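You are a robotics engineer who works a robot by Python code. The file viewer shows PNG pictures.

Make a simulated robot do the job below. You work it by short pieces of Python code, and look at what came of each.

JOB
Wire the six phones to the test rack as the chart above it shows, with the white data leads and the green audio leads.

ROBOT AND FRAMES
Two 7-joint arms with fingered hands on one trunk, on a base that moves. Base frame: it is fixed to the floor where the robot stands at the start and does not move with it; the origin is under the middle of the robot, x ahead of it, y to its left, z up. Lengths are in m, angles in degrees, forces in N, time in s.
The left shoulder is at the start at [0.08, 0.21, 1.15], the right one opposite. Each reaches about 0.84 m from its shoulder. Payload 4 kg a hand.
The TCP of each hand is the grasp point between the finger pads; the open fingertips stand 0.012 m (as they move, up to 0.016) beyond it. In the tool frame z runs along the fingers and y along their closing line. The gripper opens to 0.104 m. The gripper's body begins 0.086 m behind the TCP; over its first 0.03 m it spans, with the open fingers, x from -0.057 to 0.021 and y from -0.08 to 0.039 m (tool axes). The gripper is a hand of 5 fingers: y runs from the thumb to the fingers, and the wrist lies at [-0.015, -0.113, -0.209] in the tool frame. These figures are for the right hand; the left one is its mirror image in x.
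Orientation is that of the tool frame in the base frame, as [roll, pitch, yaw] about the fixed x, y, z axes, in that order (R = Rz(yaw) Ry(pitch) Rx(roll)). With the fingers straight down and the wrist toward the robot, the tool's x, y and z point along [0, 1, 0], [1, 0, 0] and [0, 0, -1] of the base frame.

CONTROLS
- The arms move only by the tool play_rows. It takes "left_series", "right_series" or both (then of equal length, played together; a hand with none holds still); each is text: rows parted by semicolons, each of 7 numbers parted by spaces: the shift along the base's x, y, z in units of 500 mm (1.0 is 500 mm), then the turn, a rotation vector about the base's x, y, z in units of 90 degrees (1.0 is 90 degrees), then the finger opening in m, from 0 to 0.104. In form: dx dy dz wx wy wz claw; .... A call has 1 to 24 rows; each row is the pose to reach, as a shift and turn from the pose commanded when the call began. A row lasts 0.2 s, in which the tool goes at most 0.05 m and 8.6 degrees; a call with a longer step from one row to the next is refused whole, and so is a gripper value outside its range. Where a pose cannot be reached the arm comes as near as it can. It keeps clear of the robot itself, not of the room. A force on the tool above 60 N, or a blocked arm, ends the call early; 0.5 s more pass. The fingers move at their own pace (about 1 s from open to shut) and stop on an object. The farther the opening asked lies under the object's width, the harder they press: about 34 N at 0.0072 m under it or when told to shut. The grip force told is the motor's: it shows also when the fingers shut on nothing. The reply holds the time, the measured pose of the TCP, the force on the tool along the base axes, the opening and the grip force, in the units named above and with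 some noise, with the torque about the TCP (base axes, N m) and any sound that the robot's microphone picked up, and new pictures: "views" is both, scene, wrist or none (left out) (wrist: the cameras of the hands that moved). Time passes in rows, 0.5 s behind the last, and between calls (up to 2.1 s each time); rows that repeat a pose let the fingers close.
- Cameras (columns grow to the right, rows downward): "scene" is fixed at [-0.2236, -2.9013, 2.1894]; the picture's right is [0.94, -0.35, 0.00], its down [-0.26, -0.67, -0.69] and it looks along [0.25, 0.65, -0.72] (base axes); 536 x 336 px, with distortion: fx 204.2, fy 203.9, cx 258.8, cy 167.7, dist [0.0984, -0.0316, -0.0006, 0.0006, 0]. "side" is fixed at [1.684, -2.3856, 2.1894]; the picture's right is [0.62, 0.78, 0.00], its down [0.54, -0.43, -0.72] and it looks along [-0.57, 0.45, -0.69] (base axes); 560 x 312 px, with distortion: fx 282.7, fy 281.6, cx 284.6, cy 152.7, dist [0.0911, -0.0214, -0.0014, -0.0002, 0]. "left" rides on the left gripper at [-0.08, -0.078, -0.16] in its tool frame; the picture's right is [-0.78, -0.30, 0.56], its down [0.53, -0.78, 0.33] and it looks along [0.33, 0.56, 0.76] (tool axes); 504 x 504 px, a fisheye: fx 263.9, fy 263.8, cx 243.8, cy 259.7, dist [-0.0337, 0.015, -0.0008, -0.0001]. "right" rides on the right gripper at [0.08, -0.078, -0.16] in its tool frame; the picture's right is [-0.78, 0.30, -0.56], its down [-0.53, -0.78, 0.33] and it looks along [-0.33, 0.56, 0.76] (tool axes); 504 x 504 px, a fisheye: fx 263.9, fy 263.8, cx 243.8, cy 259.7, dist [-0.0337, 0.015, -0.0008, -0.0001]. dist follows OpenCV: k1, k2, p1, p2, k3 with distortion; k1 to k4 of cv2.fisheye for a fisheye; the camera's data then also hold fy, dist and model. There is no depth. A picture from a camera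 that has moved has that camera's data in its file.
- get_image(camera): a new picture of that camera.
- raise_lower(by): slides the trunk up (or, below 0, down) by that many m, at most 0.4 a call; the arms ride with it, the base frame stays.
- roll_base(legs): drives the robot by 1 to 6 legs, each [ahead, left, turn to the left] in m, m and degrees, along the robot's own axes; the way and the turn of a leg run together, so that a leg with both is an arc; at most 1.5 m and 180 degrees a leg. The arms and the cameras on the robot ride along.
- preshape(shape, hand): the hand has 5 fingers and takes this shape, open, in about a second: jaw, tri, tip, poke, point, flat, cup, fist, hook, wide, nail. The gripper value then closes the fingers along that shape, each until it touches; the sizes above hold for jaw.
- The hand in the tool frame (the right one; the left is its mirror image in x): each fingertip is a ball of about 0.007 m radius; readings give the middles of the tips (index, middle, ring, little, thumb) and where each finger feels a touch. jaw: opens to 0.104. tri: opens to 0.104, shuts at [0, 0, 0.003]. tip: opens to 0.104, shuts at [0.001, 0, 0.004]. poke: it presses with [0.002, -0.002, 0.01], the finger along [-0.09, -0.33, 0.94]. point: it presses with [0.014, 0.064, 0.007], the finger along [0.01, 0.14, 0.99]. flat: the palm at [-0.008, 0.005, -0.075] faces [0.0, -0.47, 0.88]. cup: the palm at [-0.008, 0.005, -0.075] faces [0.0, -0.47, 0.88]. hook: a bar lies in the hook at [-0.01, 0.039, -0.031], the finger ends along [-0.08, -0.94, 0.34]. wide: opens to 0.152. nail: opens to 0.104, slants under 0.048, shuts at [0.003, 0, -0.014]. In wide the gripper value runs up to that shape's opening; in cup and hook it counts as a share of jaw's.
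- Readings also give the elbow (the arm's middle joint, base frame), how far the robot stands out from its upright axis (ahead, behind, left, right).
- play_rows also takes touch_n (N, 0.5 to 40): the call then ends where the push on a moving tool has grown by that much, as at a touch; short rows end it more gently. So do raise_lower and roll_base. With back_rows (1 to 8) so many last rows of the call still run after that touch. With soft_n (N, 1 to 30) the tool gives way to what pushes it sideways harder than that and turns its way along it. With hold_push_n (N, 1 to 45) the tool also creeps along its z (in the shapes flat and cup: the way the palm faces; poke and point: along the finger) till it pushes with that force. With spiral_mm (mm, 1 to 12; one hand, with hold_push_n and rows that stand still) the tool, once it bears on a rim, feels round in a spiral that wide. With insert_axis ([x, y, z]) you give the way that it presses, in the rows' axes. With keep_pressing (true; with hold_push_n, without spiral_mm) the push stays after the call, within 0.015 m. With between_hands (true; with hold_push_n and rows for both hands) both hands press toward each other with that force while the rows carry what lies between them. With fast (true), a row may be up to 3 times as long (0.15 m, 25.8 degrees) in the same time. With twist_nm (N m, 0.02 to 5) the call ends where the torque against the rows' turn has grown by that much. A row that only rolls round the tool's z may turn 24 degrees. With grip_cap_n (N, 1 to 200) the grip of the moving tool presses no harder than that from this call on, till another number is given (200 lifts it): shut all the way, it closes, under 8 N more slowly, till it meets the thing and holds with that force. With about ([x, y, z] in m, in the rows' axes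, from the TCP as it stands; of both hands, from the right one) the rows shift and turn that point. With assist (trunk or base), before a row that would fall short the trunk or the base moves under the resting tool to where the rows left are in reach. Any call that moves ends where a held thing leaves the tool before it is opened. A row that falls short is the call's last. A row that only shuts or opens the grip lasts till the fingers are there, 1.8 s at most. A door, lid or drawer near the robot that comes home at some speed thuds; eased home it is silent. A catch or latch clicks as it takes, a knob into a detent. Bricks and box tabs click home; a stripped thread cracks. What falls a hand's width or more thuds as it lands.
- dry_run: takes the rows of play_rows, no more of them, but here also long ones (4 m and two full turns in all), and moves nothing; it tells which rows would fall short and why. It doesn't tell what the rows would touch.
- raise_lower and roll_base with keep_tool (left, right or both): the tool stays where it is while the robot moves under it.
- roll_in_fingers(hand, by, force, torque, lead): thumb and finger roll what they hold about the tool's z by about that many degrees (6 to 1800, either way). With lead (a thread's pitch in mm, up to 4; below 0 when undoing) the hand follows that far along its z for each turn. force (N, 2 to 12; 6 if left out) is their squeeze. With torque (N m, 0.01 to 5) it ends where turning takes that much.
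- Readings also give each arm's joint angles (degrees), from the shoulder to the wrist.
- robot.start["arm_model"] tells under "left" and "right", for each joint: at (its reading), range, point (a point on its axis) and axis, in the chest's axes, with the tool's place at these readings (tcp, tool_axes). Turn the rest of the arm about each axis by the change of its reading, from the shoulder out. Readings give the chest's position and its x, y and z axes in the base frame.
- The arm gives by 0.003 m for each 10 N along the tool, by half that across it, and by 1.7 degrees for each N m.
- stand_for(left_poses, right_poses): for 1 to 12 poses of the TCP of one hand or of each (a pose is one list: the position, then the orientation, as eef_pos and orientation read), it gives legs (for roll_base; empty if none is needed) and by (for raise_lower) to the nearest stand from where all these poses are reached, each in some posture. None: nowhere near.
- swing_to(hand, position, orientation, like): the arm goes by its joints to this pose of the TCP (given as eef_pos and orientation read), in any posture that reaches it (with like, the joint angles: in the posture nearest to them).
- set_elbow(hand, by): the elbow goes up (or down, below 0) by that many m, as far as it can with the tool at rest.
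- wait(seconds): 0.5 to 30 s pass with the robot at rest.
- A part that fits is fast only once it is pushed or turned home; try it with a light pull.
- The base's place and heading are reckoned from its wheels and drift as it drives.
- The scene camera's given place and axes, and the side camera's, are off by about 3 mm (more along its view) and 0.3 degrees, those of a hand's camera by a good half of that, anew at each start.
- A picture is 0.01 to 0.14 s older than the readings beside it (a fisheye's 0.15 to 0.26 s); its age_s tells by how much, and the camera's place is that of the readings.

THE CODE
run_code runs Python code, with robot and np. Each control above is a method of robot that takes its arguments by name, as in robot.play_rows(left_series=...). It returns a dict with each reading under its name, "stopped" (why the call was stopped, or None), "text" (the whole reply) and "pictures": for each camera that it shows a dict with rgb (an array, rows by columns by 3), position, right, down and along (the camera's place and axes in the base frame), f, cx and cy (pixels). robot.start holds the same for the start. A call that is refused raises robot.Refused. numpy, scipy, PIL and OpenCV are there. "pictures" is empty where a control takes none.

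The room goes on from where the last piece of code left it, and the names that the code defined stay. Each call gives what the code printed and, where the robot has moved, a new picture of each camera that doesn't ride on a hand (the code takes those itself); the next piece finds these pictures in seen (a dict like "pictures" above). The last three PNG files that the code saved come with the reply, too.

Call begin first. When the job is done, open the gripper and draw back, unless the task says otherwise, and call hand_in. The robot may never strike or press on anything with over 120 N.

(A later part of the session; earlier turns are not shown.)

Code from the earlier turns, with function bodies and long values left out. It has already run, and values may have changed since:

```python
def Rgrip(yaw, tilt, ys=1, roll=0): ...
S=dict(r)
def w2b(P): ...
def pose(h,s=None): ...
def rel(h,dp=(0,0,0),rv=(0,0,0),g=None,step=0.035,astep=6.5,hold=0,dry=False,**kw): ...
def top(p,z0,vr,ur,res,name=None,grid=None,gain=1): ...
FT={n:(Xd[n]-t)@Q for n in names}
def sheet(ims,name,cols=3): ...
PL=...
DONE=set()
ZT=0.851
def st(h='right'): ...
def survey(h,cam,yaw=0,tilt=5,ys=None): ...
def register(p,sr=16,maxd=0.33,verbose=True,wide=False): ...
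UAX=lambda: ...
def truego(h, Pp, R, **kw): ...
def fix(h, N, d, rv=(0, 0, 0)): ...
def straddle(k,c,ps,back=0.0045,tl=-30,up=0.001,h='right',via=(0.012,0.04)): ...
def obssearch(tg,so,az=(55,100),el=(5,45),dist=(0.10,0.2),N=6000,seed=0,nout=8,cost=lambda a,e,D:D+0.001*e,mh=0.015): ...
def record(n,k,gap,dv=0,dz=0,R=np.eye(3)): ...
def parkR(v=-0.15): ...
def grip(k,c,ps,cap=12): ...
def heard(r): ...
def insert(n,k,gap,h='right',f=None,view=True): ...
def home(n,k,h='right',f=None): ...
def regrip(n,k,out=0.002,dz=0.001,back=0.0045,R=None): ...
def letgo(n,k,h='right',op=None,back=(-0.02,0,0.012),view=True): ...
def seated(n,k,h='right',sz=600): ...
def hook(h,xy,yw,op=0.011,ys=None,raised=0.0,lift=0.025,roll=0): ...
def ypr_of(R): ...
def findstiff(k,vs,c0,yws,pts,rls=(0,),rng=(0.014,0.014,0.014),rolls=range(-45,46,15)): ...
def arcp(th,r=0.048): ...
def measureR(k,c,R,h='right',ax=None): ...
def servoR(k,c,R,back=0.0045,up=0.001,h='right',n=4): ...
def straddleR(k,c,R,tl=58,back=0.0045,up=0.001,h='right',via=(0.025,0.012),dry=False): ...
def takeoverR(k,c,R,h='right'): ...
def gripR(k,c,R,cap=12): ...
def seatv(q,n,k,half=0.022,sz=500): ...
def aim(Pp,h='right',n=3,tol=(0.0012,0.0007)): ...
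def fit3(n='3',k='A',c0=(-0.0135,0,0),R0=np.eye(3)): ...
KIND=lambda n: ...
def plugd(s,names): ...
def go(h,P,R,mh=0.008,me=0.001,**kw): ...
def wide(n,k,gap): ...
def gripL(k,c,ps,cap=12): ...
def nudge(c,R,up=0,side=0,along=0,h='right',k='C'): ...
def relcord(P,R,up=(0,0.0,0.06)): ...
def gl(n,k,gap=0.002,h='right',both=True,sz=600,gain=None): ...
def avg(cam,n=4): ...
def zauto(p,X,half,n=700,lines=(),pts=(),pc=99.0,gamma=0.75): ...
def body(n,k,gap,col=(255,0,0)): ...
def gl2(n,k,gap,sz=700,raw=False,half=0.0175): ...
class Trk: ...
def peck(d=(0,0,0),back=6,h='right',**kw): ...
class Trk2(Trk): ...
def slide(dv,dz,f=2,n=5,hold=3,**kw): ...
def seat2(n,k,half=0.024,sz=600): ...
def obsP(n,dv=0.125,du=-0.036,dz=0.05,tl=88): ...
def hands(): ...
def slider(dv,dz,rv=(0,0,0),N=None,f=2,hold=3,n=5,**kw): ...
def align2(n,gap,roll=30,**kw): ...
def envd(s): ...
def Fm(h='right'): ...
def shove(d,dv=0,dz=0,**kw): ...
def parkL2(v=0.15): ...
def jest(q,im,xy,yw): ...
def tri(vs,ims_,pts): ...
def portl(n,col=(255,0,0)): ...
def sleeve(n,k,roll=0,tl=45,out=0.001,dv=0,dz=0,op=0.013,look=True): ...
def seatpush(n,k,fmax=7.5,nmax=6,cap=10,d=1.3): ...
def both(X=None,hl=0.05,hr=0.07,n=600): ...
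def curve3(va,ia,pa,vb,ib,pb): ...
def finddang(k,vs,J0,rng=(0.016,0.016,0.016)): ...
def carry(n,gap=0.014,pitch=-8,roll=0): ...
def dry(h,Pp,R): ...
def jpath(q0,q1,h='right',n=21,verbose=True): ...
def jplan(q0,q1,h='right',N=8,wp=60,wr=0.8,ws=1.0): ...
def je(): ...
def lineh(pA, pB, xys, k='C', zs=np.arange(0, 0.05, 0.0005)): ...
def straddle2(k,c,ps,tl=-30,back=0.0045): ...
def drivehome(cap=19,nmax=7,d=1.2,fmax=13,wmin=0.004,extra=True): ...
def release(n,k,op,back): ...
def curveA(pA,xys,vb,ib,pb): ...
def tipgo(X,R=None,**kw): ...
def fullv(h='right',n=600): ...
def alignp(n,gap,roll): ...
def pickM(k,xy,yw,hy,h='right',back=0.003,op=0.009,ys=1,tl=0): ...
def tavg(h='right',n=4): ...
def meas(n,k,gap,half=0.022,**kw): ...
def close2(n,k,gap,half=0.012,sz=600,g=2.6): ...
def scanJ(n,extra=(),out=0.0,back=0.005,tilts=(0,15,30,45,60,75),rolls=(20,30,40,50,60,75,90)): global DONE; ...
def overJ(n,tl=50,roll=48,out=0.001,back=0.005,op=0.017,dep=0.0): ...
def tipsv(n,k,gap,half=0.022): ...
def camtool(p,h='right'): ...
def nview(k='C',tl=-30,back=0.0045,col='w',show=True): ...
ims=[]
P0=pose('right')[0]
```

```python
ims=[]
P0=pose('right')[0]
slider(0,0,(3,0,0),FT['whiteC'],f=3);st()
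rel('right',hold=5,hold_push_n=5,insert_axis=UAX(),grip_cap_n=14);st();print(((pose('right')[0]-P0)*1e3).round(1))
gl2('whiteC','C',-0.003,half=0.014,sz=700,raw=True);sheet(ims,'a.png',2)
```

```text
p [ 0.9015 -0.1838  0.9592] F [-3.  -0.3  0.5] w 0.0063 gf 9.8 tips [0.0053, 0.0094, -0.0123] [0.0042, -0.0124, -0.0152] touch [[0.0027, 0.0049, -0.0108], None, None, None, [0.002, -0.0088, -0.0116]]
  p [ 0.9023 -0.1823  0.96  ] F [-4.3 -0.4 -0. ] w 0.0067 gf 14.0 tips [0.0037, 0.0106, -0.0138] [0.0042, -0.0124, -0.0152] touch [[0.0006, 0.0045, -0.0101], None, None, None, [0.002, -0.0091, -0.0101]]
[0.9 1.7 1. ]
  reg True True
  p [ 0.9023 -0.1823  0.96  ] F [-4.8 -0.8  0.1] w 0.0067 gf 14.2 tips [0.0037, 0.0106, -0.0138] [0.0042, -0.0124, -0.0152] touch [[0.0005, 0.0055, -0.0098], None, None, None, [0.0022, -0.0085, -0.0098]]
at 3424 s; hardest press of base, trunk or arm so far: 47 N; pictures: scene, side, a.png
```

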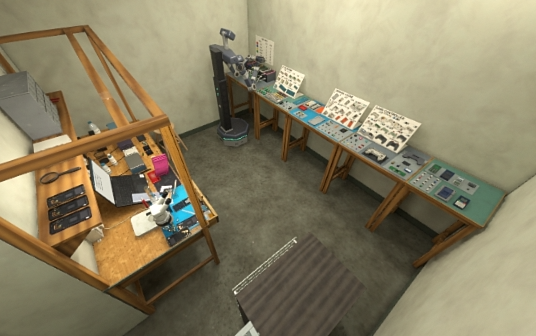

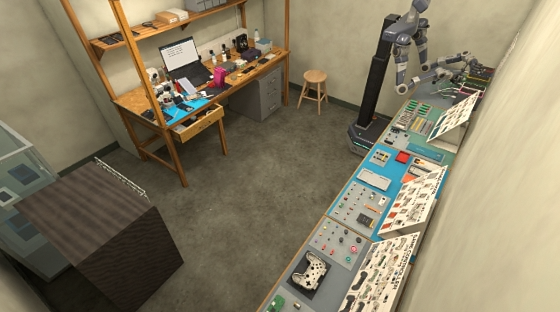

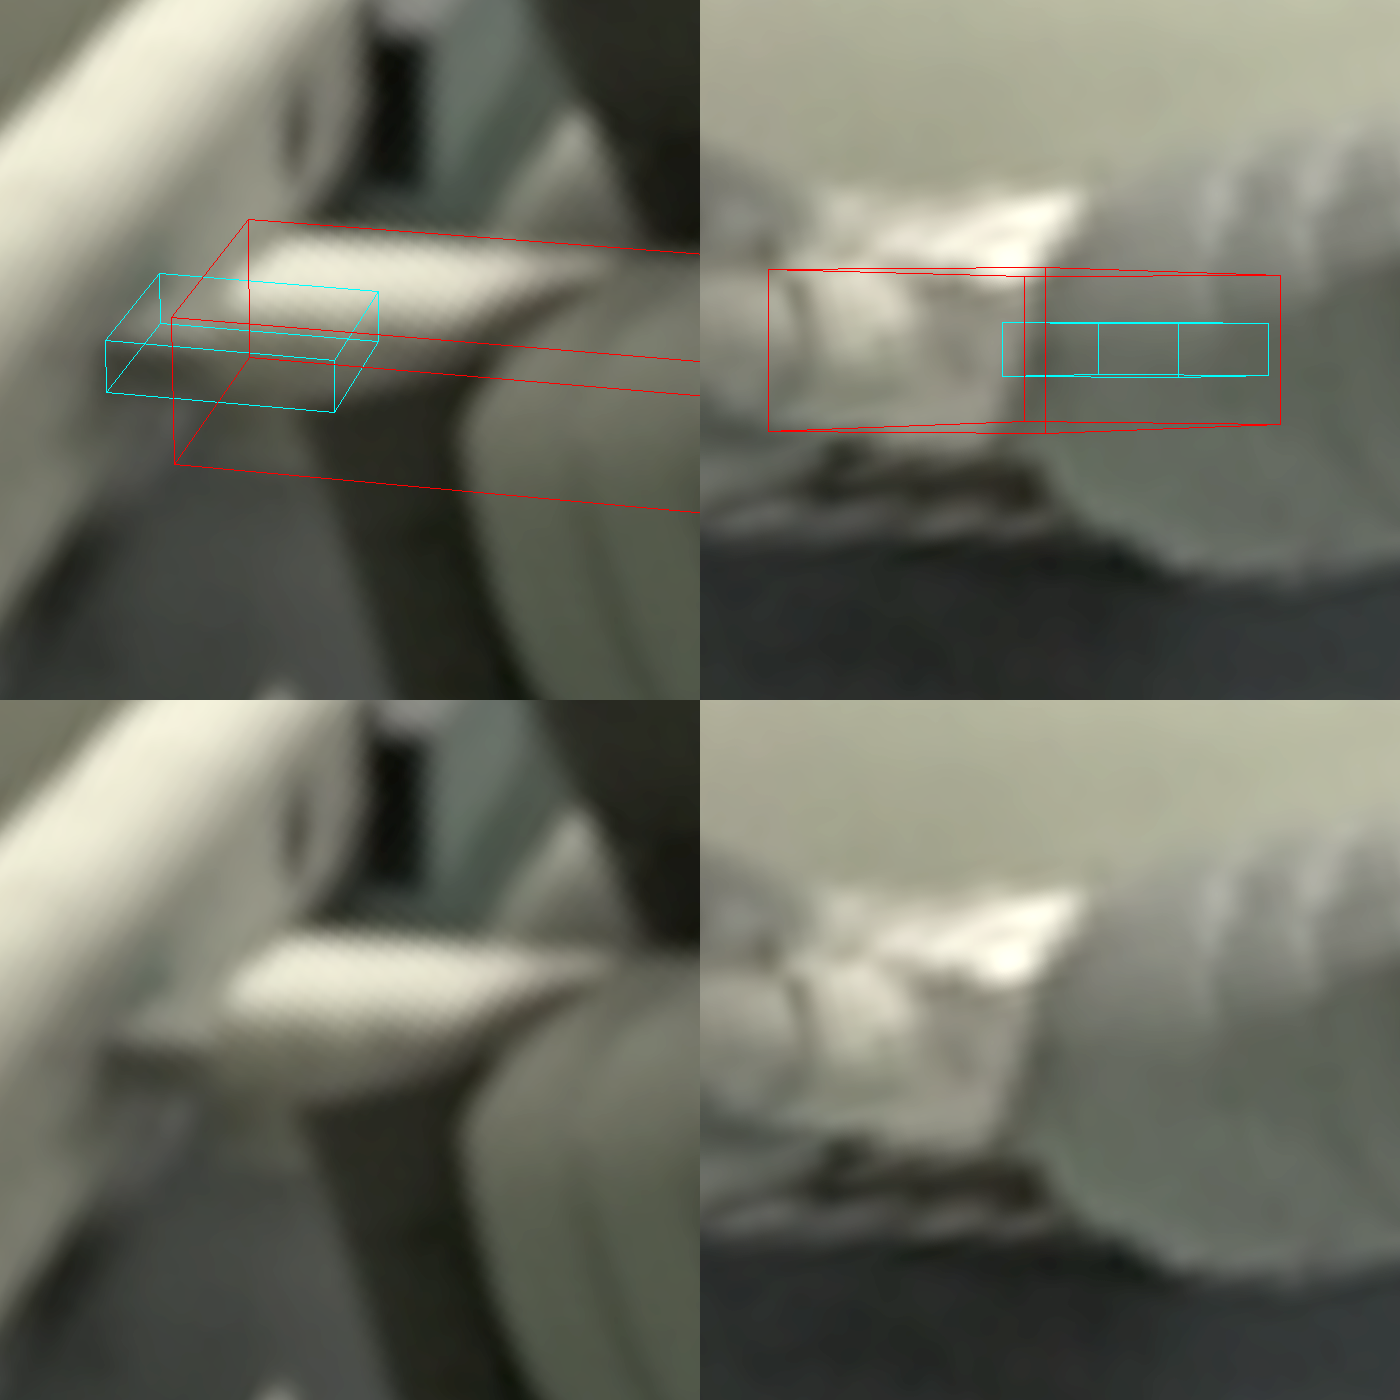

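```python
ims=[]
P0=pose('right')[0]
slider(-0.3,0,(-8,0,0),FT['whiteC'],f=3,n=8);st();print(((pose('right')[0]-P0)*1e3).round(1))
gl2('whiteC','C',-0.002,half=0.014,sz=700,raw=True);sheet(ims,'a.png',2)
```

```text
p [ 0.9026 -0.1846  0.9593] F [-3.4 -0.  -0.8] w 0.0069 gf 14.1 tips [0.0037, 0.0106, -0.0138] [0.0034, -0.0128, -0.0143] touch [[0.0007, 0.0051, -0.0087], None, None, None, [0.0011, -0.0089, -0.0112]]
[ 0.4 -2.3 -0.7]
  reg True True
  p [ 0.9026 -0.1846  0.9593] F [-3.1  0.4 -1. ] w 0.0069 gf 14.1 tips [0.0037, 0.0106, -0.0138] [0.0034, -0.0128, -0.0143] touch [[0.0016, 0.005, -0.0096], None, None, None, [0.0012, -0.008, -0.0104]]
at 3428 s; hardest press of base, trunk or arm so far: 47 N; pictures: scene, side, a.png
```

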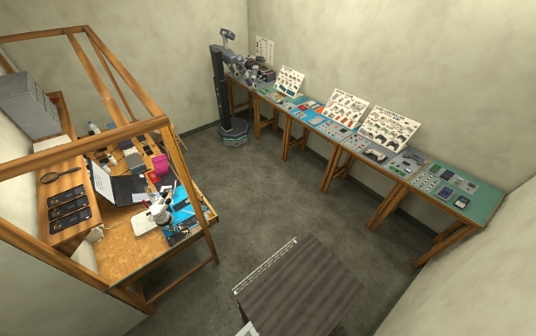

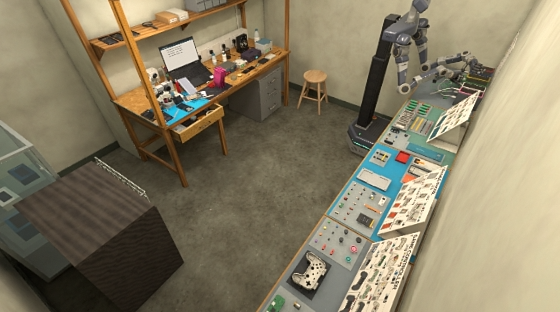

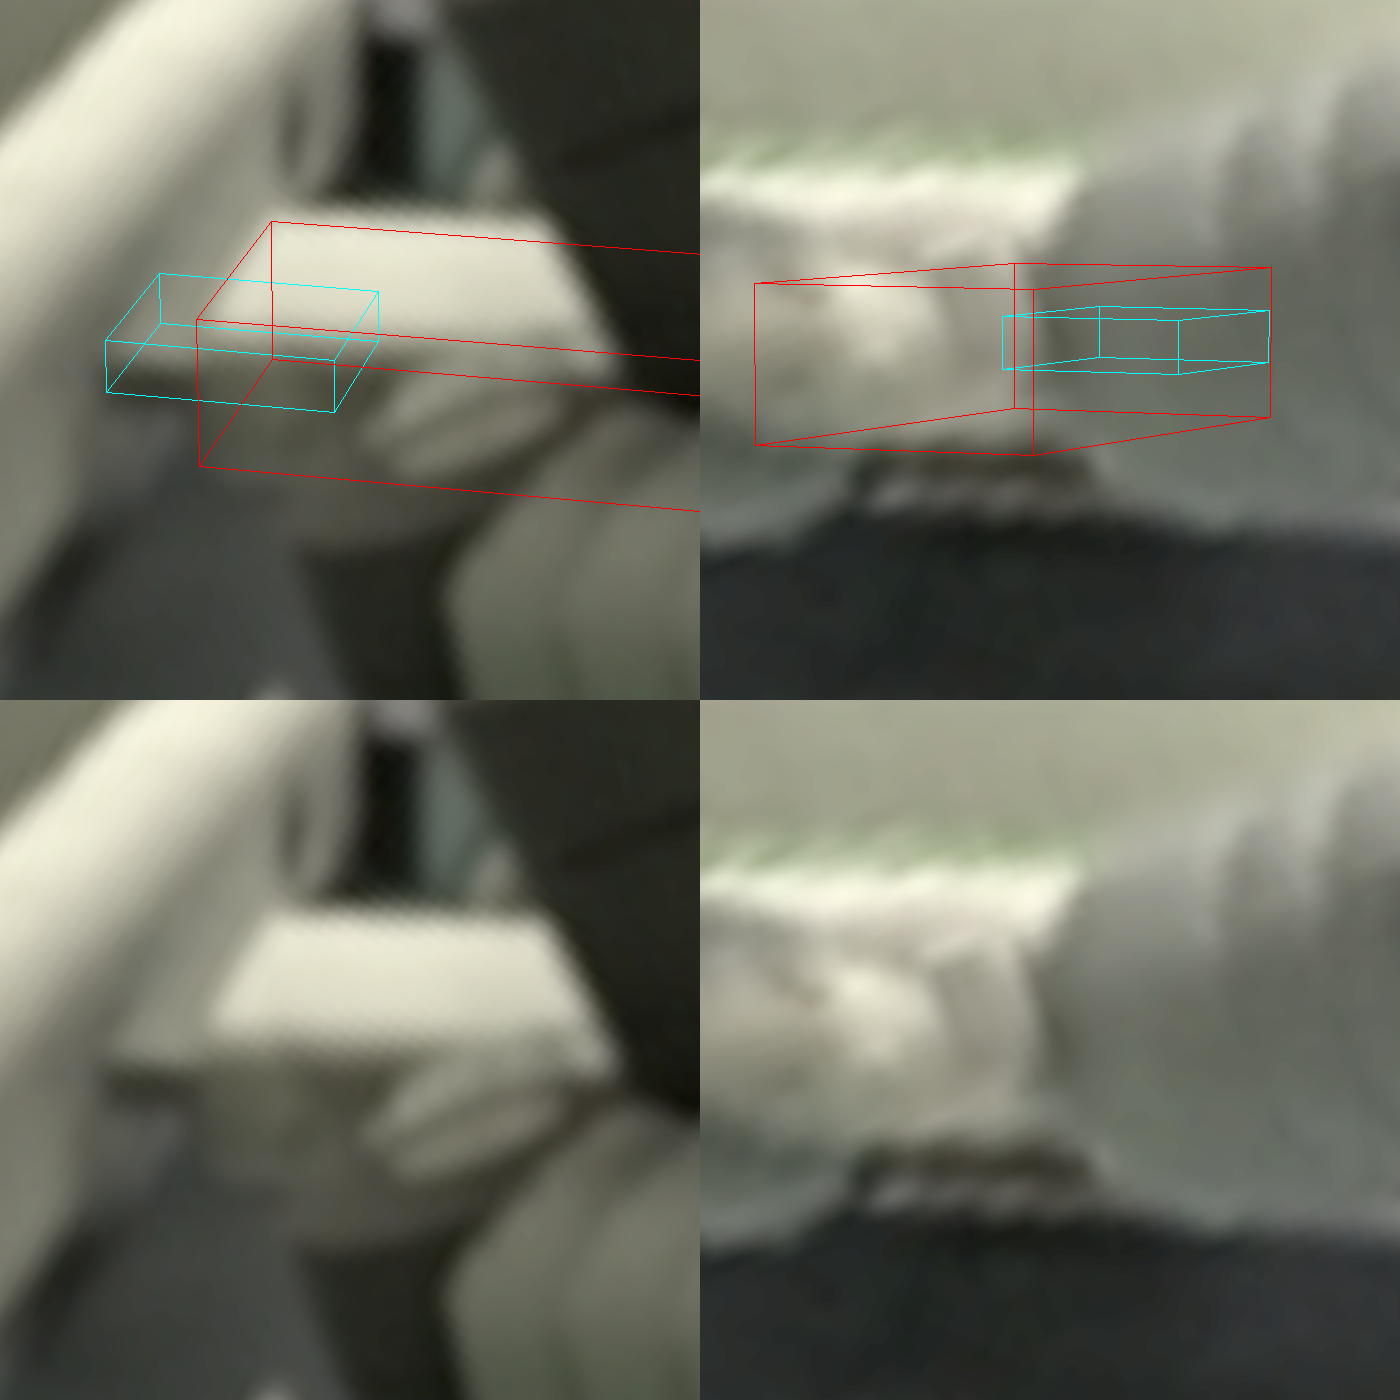

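```python
ims=[]
P0=pose('right')[0]
slider(0,-0.4,(2.5,0,0),FT['whiteC'],f=4.5,n=5,hold=4);st();print(((pose('right')[0]-P0)*1e3).round(1))
gl2('whiteC','C',-0.003,half=0.014,sz=700,raw=True);sheet(ims,'a.png',2)
```

```text
p [ 0.9027 -0.1846  0.9589] F [-4.7 -0.   0.3] w 0.007 gf 14.2 tips [0.0037, 0.0106, -0.0138] [0.0034, -0.0128, -0.0143] touch [[-0.0003, 0.0053, -0.0088], None, None, None, [0.0014, -0.0081, -0.0112]]
[ 0.1 -0.  -0.4]
  reg True True
  p [ 0.9027 -0.1846  0.9589] F [-4.2  0.2  0.6] w 0.007 gf 14.3 tips [0.0037, 0.0106, -0.0138] [0.0034, -0.0128, -0.0143] touch [[-0.0001, 0.0053, -0.0083], None, None, None, [0.0011, -0.0077, -0.0113]]
at 3431 s; hardest press of base, trunk or arm so far: 47 N; pictures: scene, side, a.png
```

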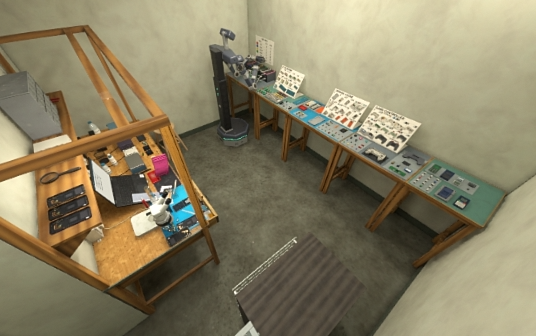

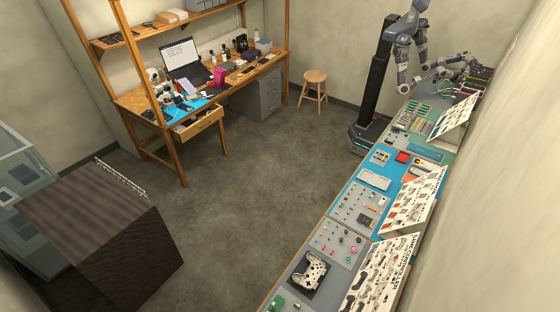

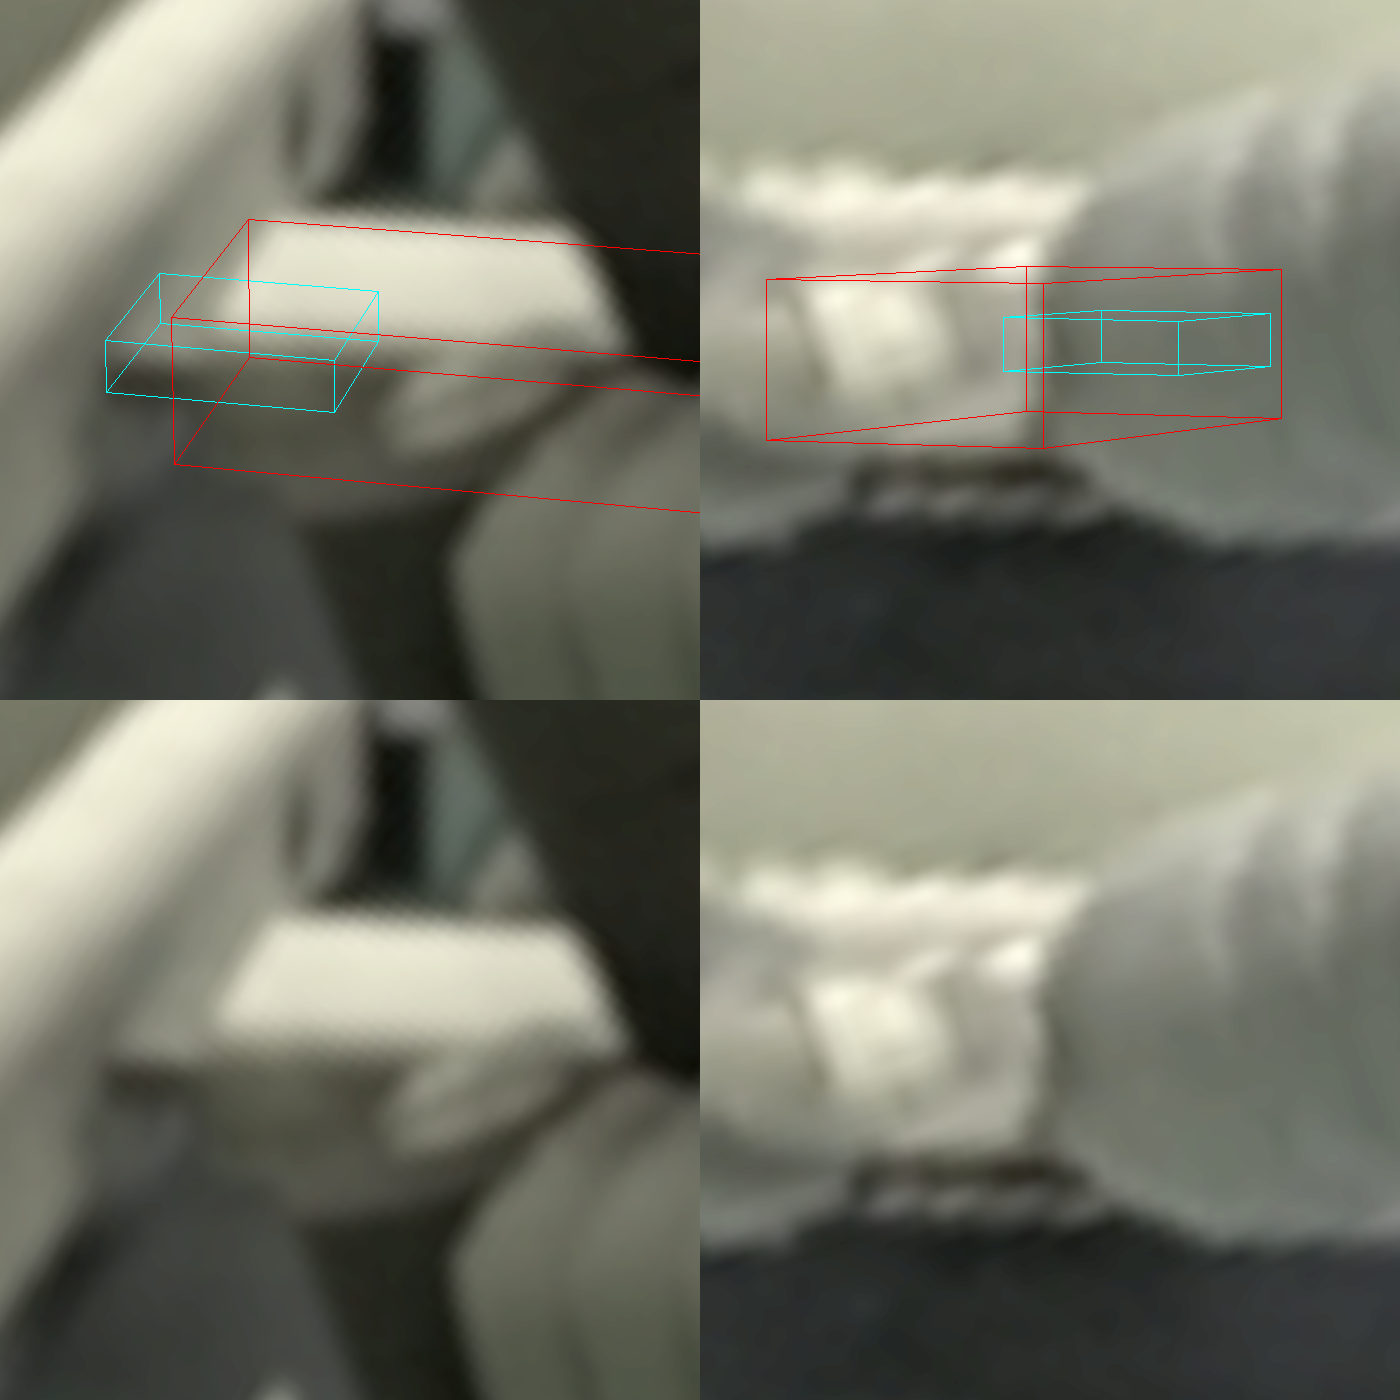

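```python
ims=[]
ok=drivehome(cap=17,nmax=5,d=1.2,fmax=11,wmin=0.004);print(ok)
gl2('whiteC','C',-PL['C']['l'],half=0.016,sz=700,raw=True);sheet(ims,'a.png',2)
```

```text
shove 1.2 F [-6.1 -0.4 -0.5] w 0.0072 gf 17.0  [[-0.0002, 0.0046, -0.0089], [-0.0009, -0.0089, -0.0101]]
  shove 1.2 F [-5.7  0.2 -0.4] w 0.0073 gf 16.7  [[0.0001, 0.0052, -0.0097], [-0.0005, -0.0075, -0.0106]]
  shove 1.2 F [-7.5 -0.1 -0.8] w 0.0074 gf 17.1  [[0.0, 0.0052, -0.0078], [-0.0005, -0.0081, -0.0112]]
  shove 1.2 F [-9.1 -0.3  0.2] w 0.0077 gf 17.0  [[0.0001, 0.0046, -0.0088], [-0.0002, -0.0075, -0.0114]]
  shove 1.2 F [-10.1  -0.5  -0.4] w 0.0077 gf 17.5  [[0.0002, 0.0056, -0.0103], [-0.0004, -0.0083, -0.0107]]
False
  reg True True
  p [ 0.9047 -0.185   0.9592] F [-9.7 -0.7  0.3] w 0.0078 gf 17.2 tips [0.0035, 0.01, -0.0136] [0.0034, -0.0133, -0.0147] touch [[-0.0007, 0.0053, -0.0099], None, None, None, [-0.0001, -0.0082, -0.0099]]
at 3437 s; hardest press of base, trunk or arm so far: 47 N; pictures: scene, side, a.png
```

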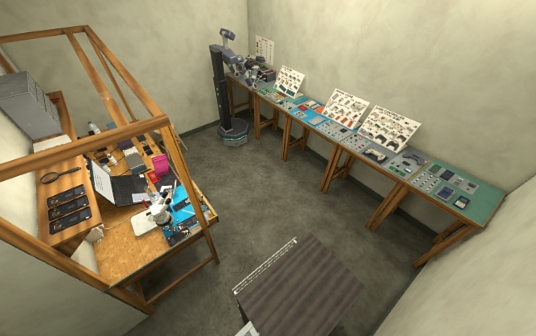

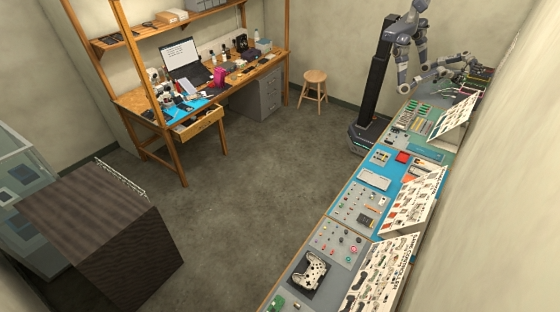

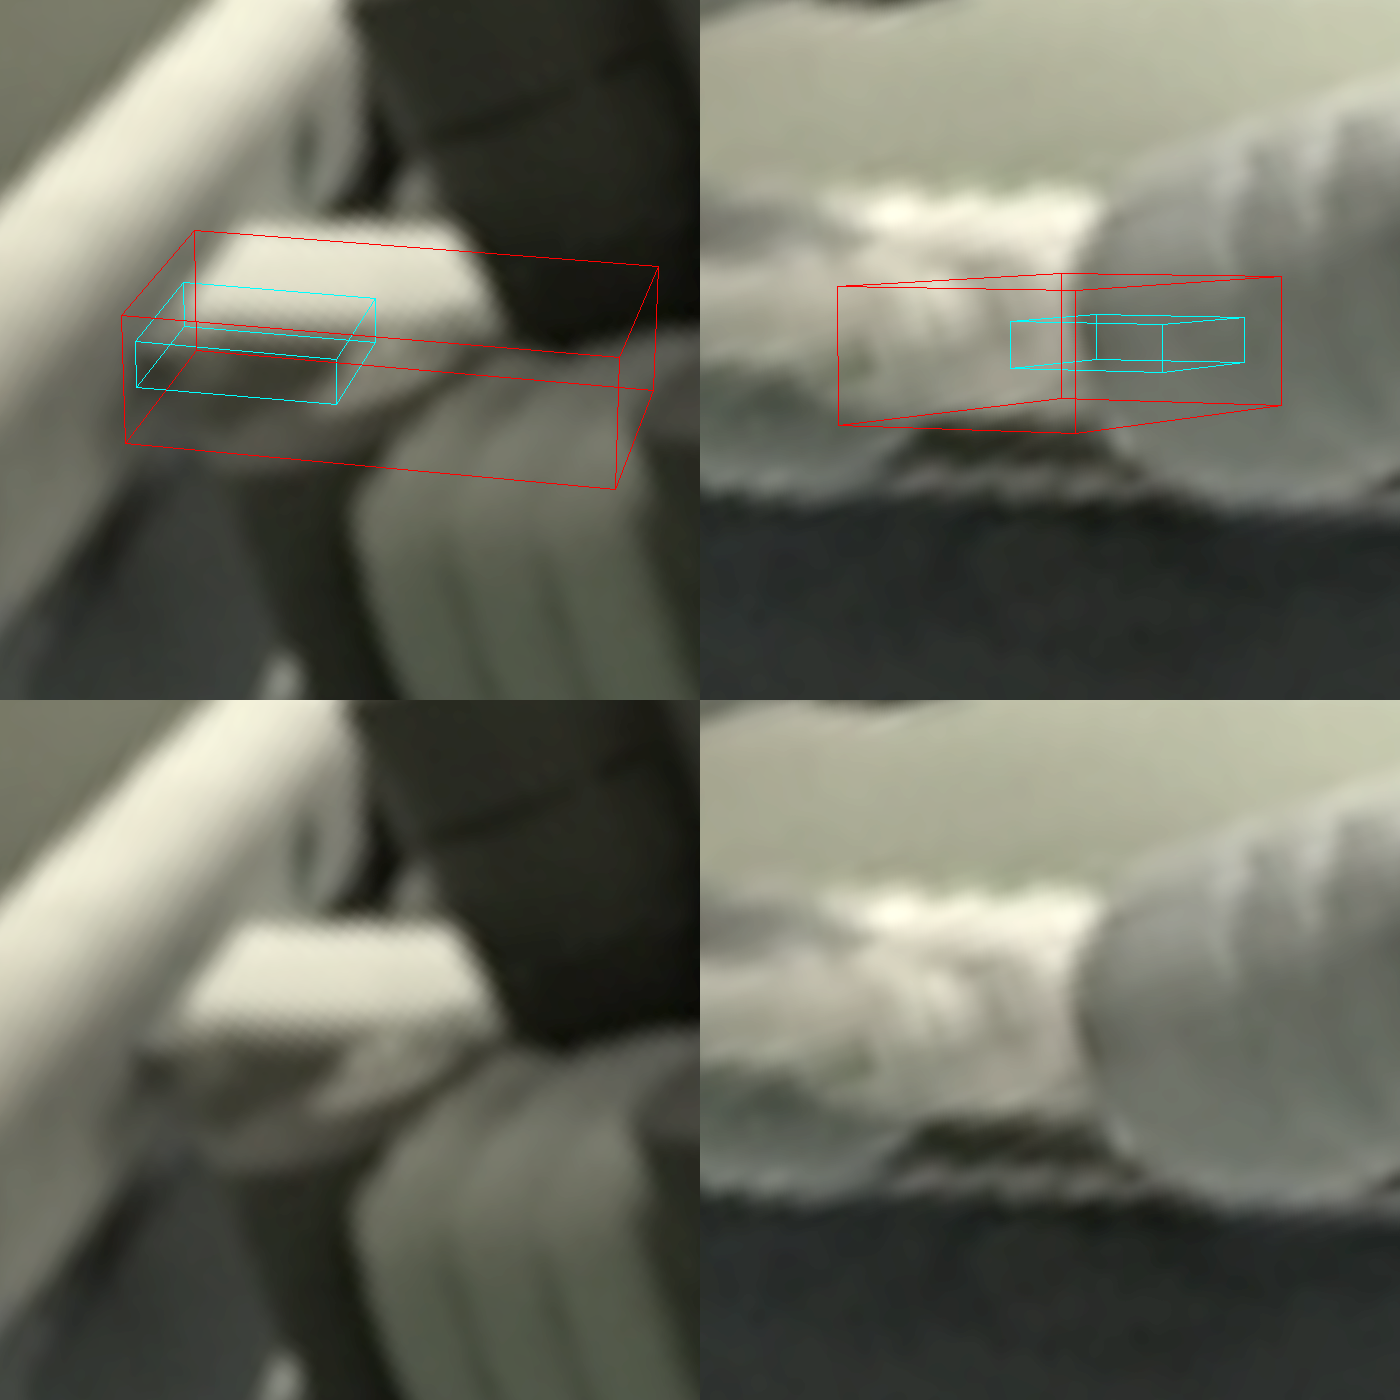

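```python
ims=[]
r=shove(0.4,-0.2,-1.0);ok=heard(r)
if not ok: ok=drivehome(cap=18,nmax=3,d=1.1,fmax=13,wmin=0.004)
print(ok)
gl2('whiteC','C',-PL['C']['l'],half=0.016,sz=700,raw=True);sheet(ims,'a.png',2)
```

```text
> heard: snap
  shove 0.4 F [-7.9 -0.2  0.1] w 0.0077 gf 17.4 snap [[-0.0003, 0.0055, -0.0097], [0.0005, -0.0082, -0.0096]]
True
  reg True True
  p [ 0.907  -0.1843  0.9588] F [-6.9  0.4 -0.5] w 0.0077 gf 17.2 tips [0.0036, 0.0098, -0.0146] [0.0019, -0.0126, -0.0156] touch [[0.0006, 0.0049, -0.0107], None, None, None, [0.0005, -0.0078, -0.0107]]
at 3439 s; hardest press of base, trunk or arm so far: 47 N; pictures: scene, side, a.png
```

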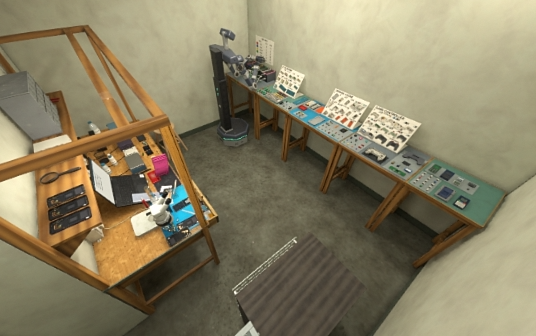

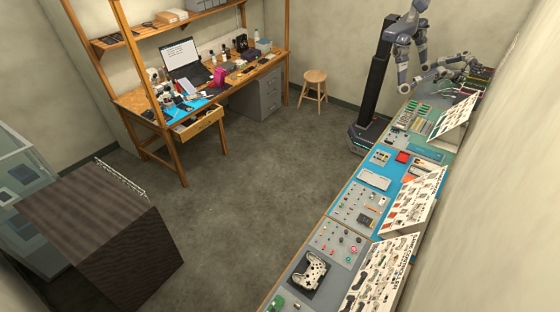

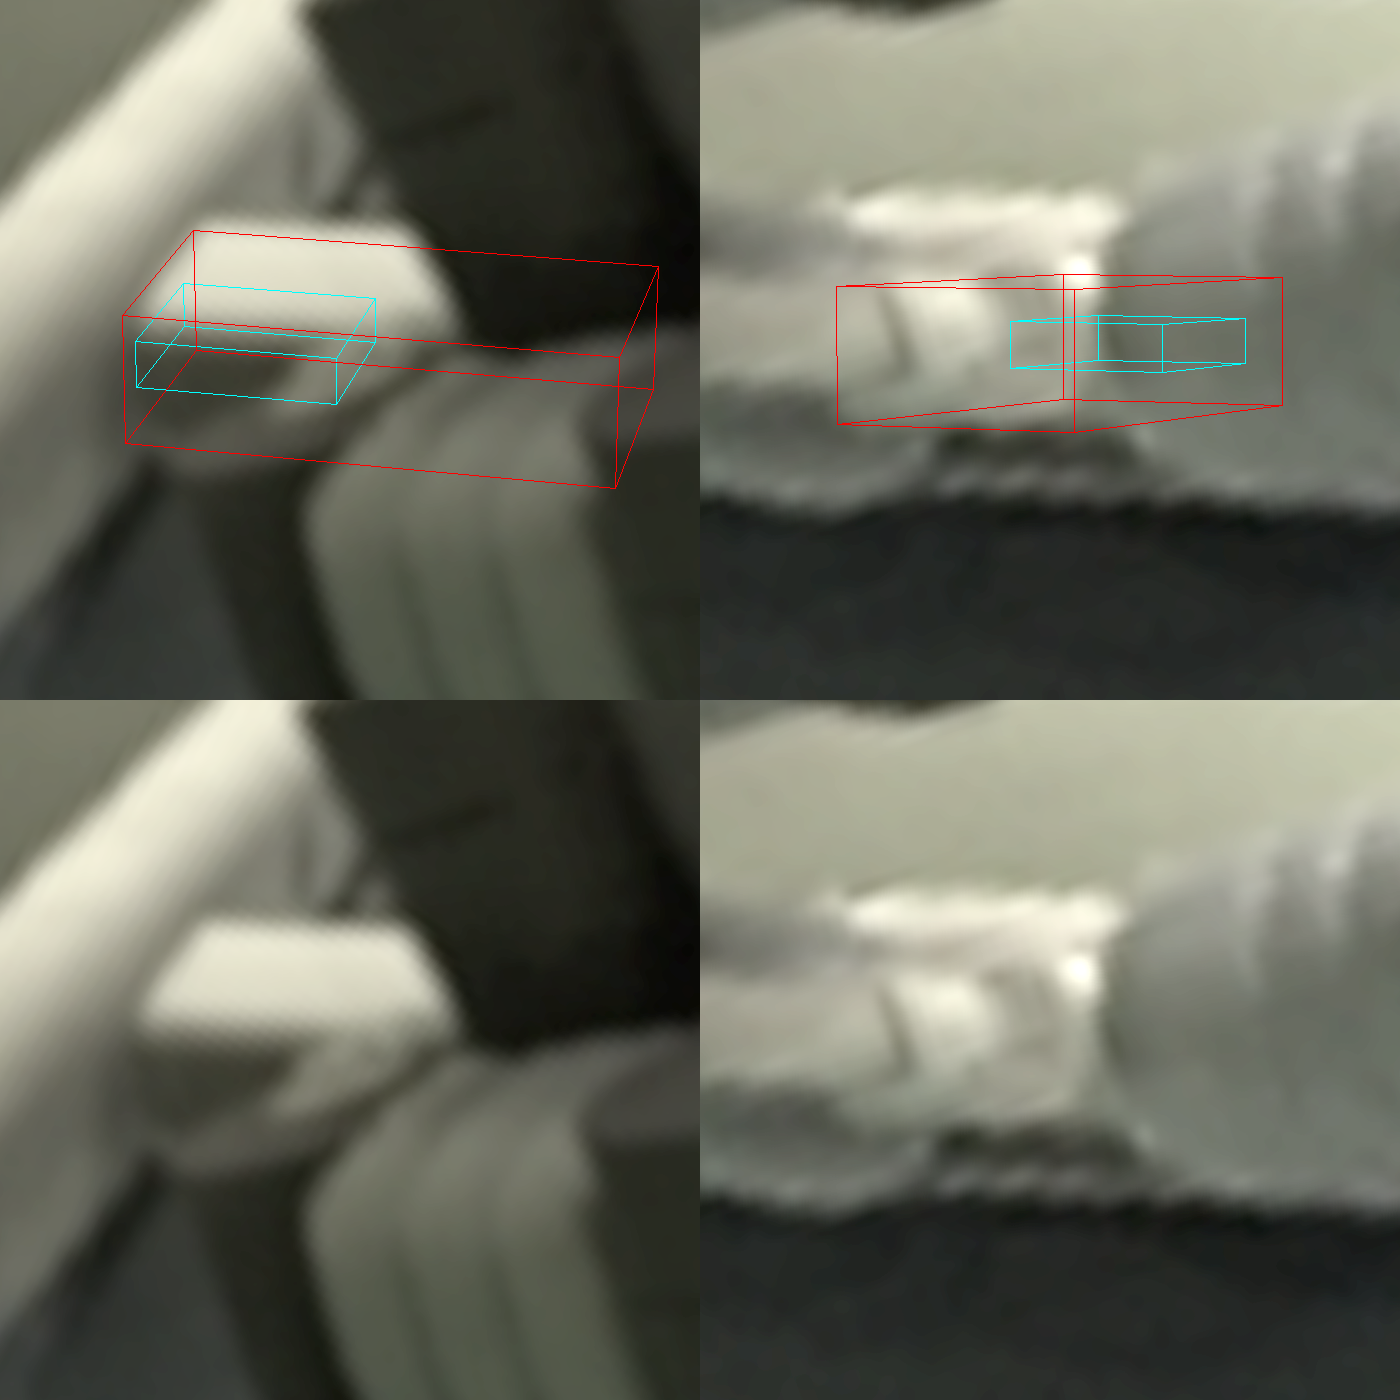

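```python
ims=[]
shove(0.9,0,-0.3)
release('whiteC','C',0.018,(-0.012,-0.002,0.022))
seat2('whiteC','C');sheet(ims,'a.png',2);print(sorted(DONE))
```

```text
shove 0.9 F [-7.7  0.1  1.1] w 0.0076 gf 16.9  [[-0.0006, 0.0051, -0.0096], [0.0004, -0.0082, -0.0104]]
  p [ 0.9101 -0.1857  0.9569] F [0.1 0.1 0.1] w 0.0177 gf 0.0 tips [0.0025, 0.0151, -0.0126] [0.0021, -0.0168, -0.0156] touch None
  hands 0.043
  p [ 0.8971 -0.1872  0.9801] F [-0.4  0.   0.4] w 0.0177 gf 0.2 tips [0.0025, 0.0151, -0.0126] [0.0021, -0.0168, -0.0156] touch None
  reg True
  reg True
['1', '3', '4', '5', '6', '8', 'A', 'B', 'C', 'D', 'greenC', 'greenJ', 'pinkC', 'whiteC', 'yellowC', 'yellowJ']
at 3446 s; hardest press of base, trunk or arm so far: 47 N; pictures: scene, side, a.png
```

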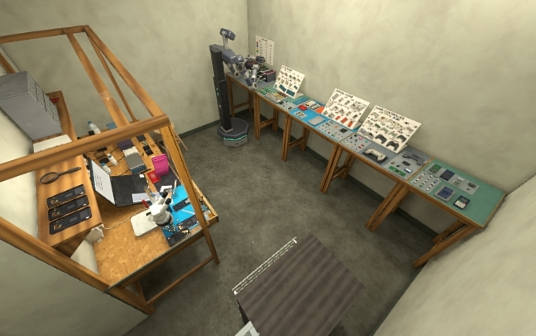

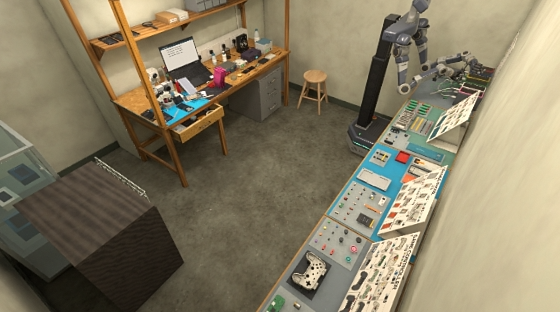

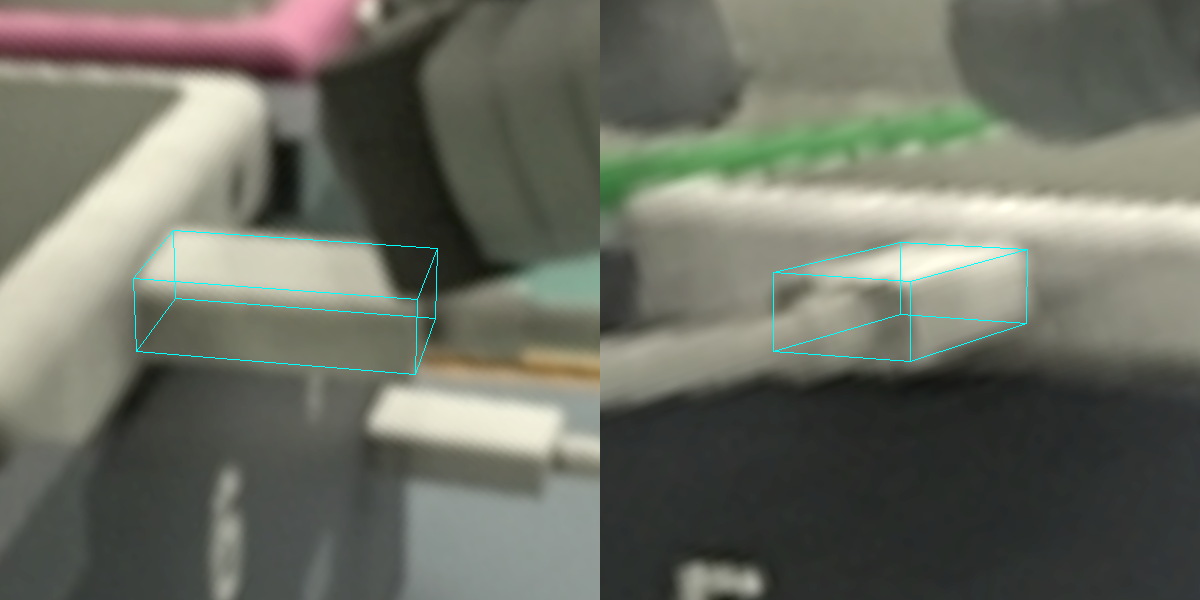

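```python
ims=[]
parkL2(0.10);print(S['left_joint angles'],w2b(S['left_elbow']))
P,R=pose('right');go('right',P+[-0.02,-0.01,0.05],Rgrip(0,45,1),step=0.02)
pA=register(survey('right',(0.70,-0.22,1.15),yaw=-10,tilt=12));top(pA,ZT+0.003,(-0.40,0.02),(0.60,0.92),0.0004,'a.png',0.02,gain=1.2)
pB=register(survey('right',(0.70,-0.37,1.12),yaw=-10,tilt=18));top(pB,ZT+0.003,(-0.40,0.02),(0.60,0.92),0.0004,'b.png',0.02,gain=1.2)
```

```text
goto err [0.0029 0.0001 0.0028]
[24.2, 34.6, 15.2, 102.5, 63.9, -93.1, -124.9] [0.5633 0.0716 0.9507]
  clear right {'plugs': 0.016}
reg right 4 0 dTCP mm [-0.6 -0.6 -0.7] drot [-0.   -0.01 -0.05] med 0.34
register: too few 1 0
at 3456 s; hardest press of base, trunk or arm so far: 47 N; pictures: scene, side, a.png, b.png
```

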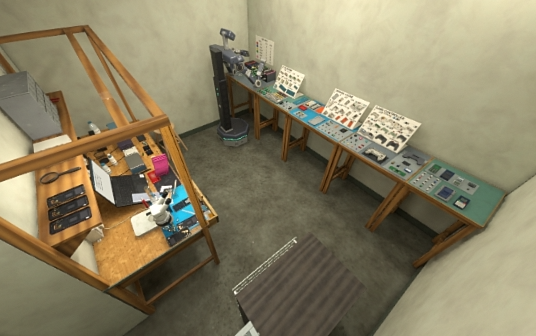

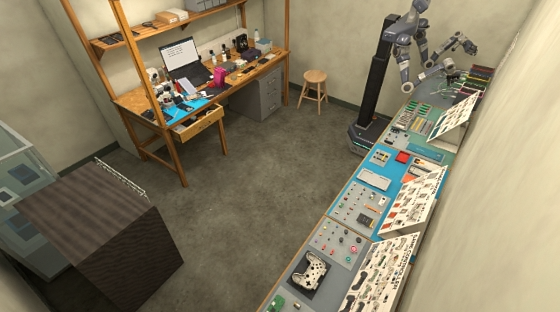

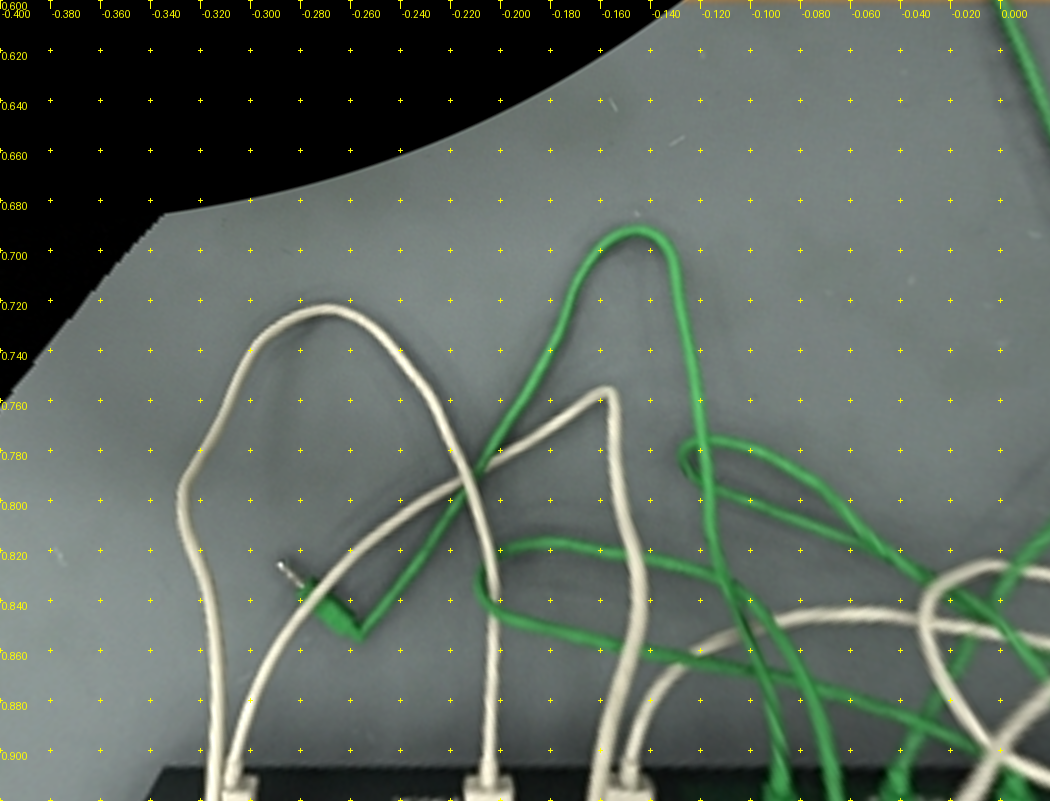

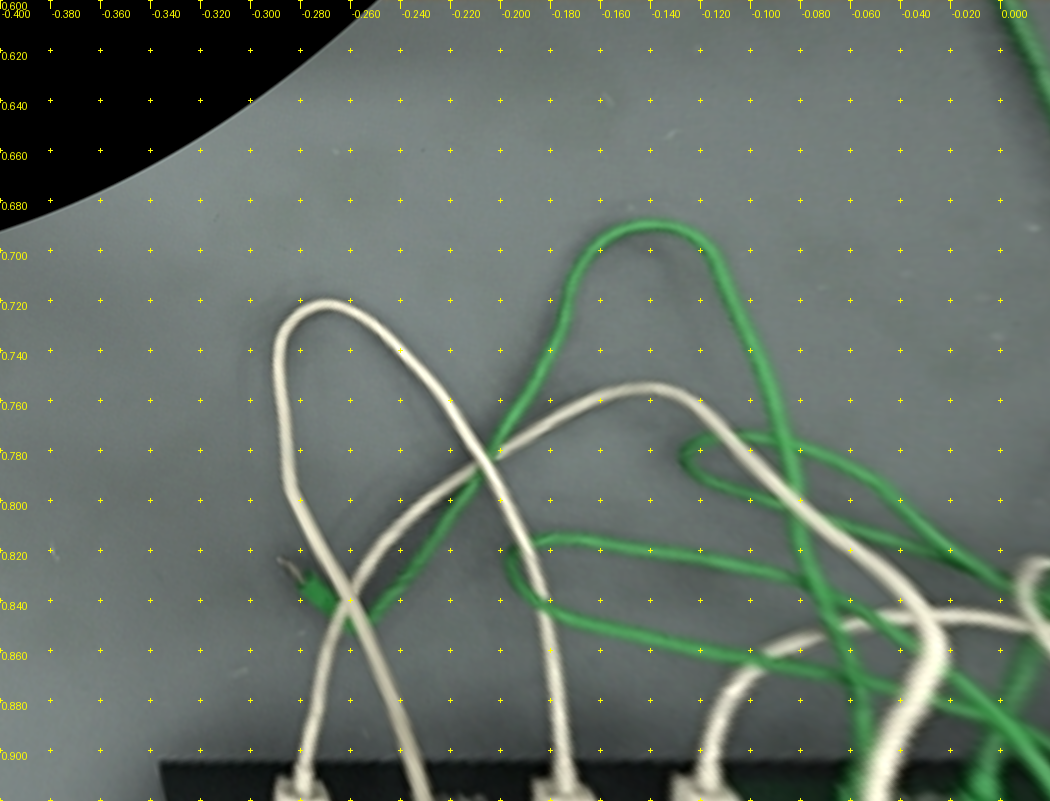

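```python
ims=[]
Y=lineh(pA,pB,[(0.71,-0.1685),(0.725,-0.174),(0.74,-0.180)],k='J')
truego('right',[0.72,-0.18,0.97],Rgrip(-22,0,1),g=0.011)
hook('right',(0.724,-0.1738),-21,op=0.012,lift=0.012);fullv(n=500)
sheet(ims,'a.png')
```

```text
(0.71, -0.1685) [ 0.7101 -0.168   0.851 ] h mm 0.0 55
(0.725, -0.174) [ 0.725 -0.174  0.854] h mm 3.0 56
(0.74, -0.18) [ 0.7399 -0.1801  0.855 ] h mm 4.0 57
  clear right {'table': 0.012}
  hook err mm [-0.3 -0.2  0. ] False
  p [ 0.7264 -0.1745  0.8423] F [0.3 0.2 2.6] w 0.0122 gf 0.0 tips [0.0025, 0.0132, -0.0134] [0.0019, -0.0141, -0.0151] touch [[0.0061, 0.015, -0.0076], None, None, None, None]
  p [ 0.7264 -0.1744  0.8427] F [0.3 0.8 3. ] w 0.0 gf 5.6 tips [0.004, 0.006, -0.0136] [0.0031, -0.0089, -0.0154] touch [[0.0067, 0.0095, -0.0063], None, None, None, None]
at 3469 s; hardest press of base, trunk or arm so far: 47 N; pictures: scene, side, a.png
```

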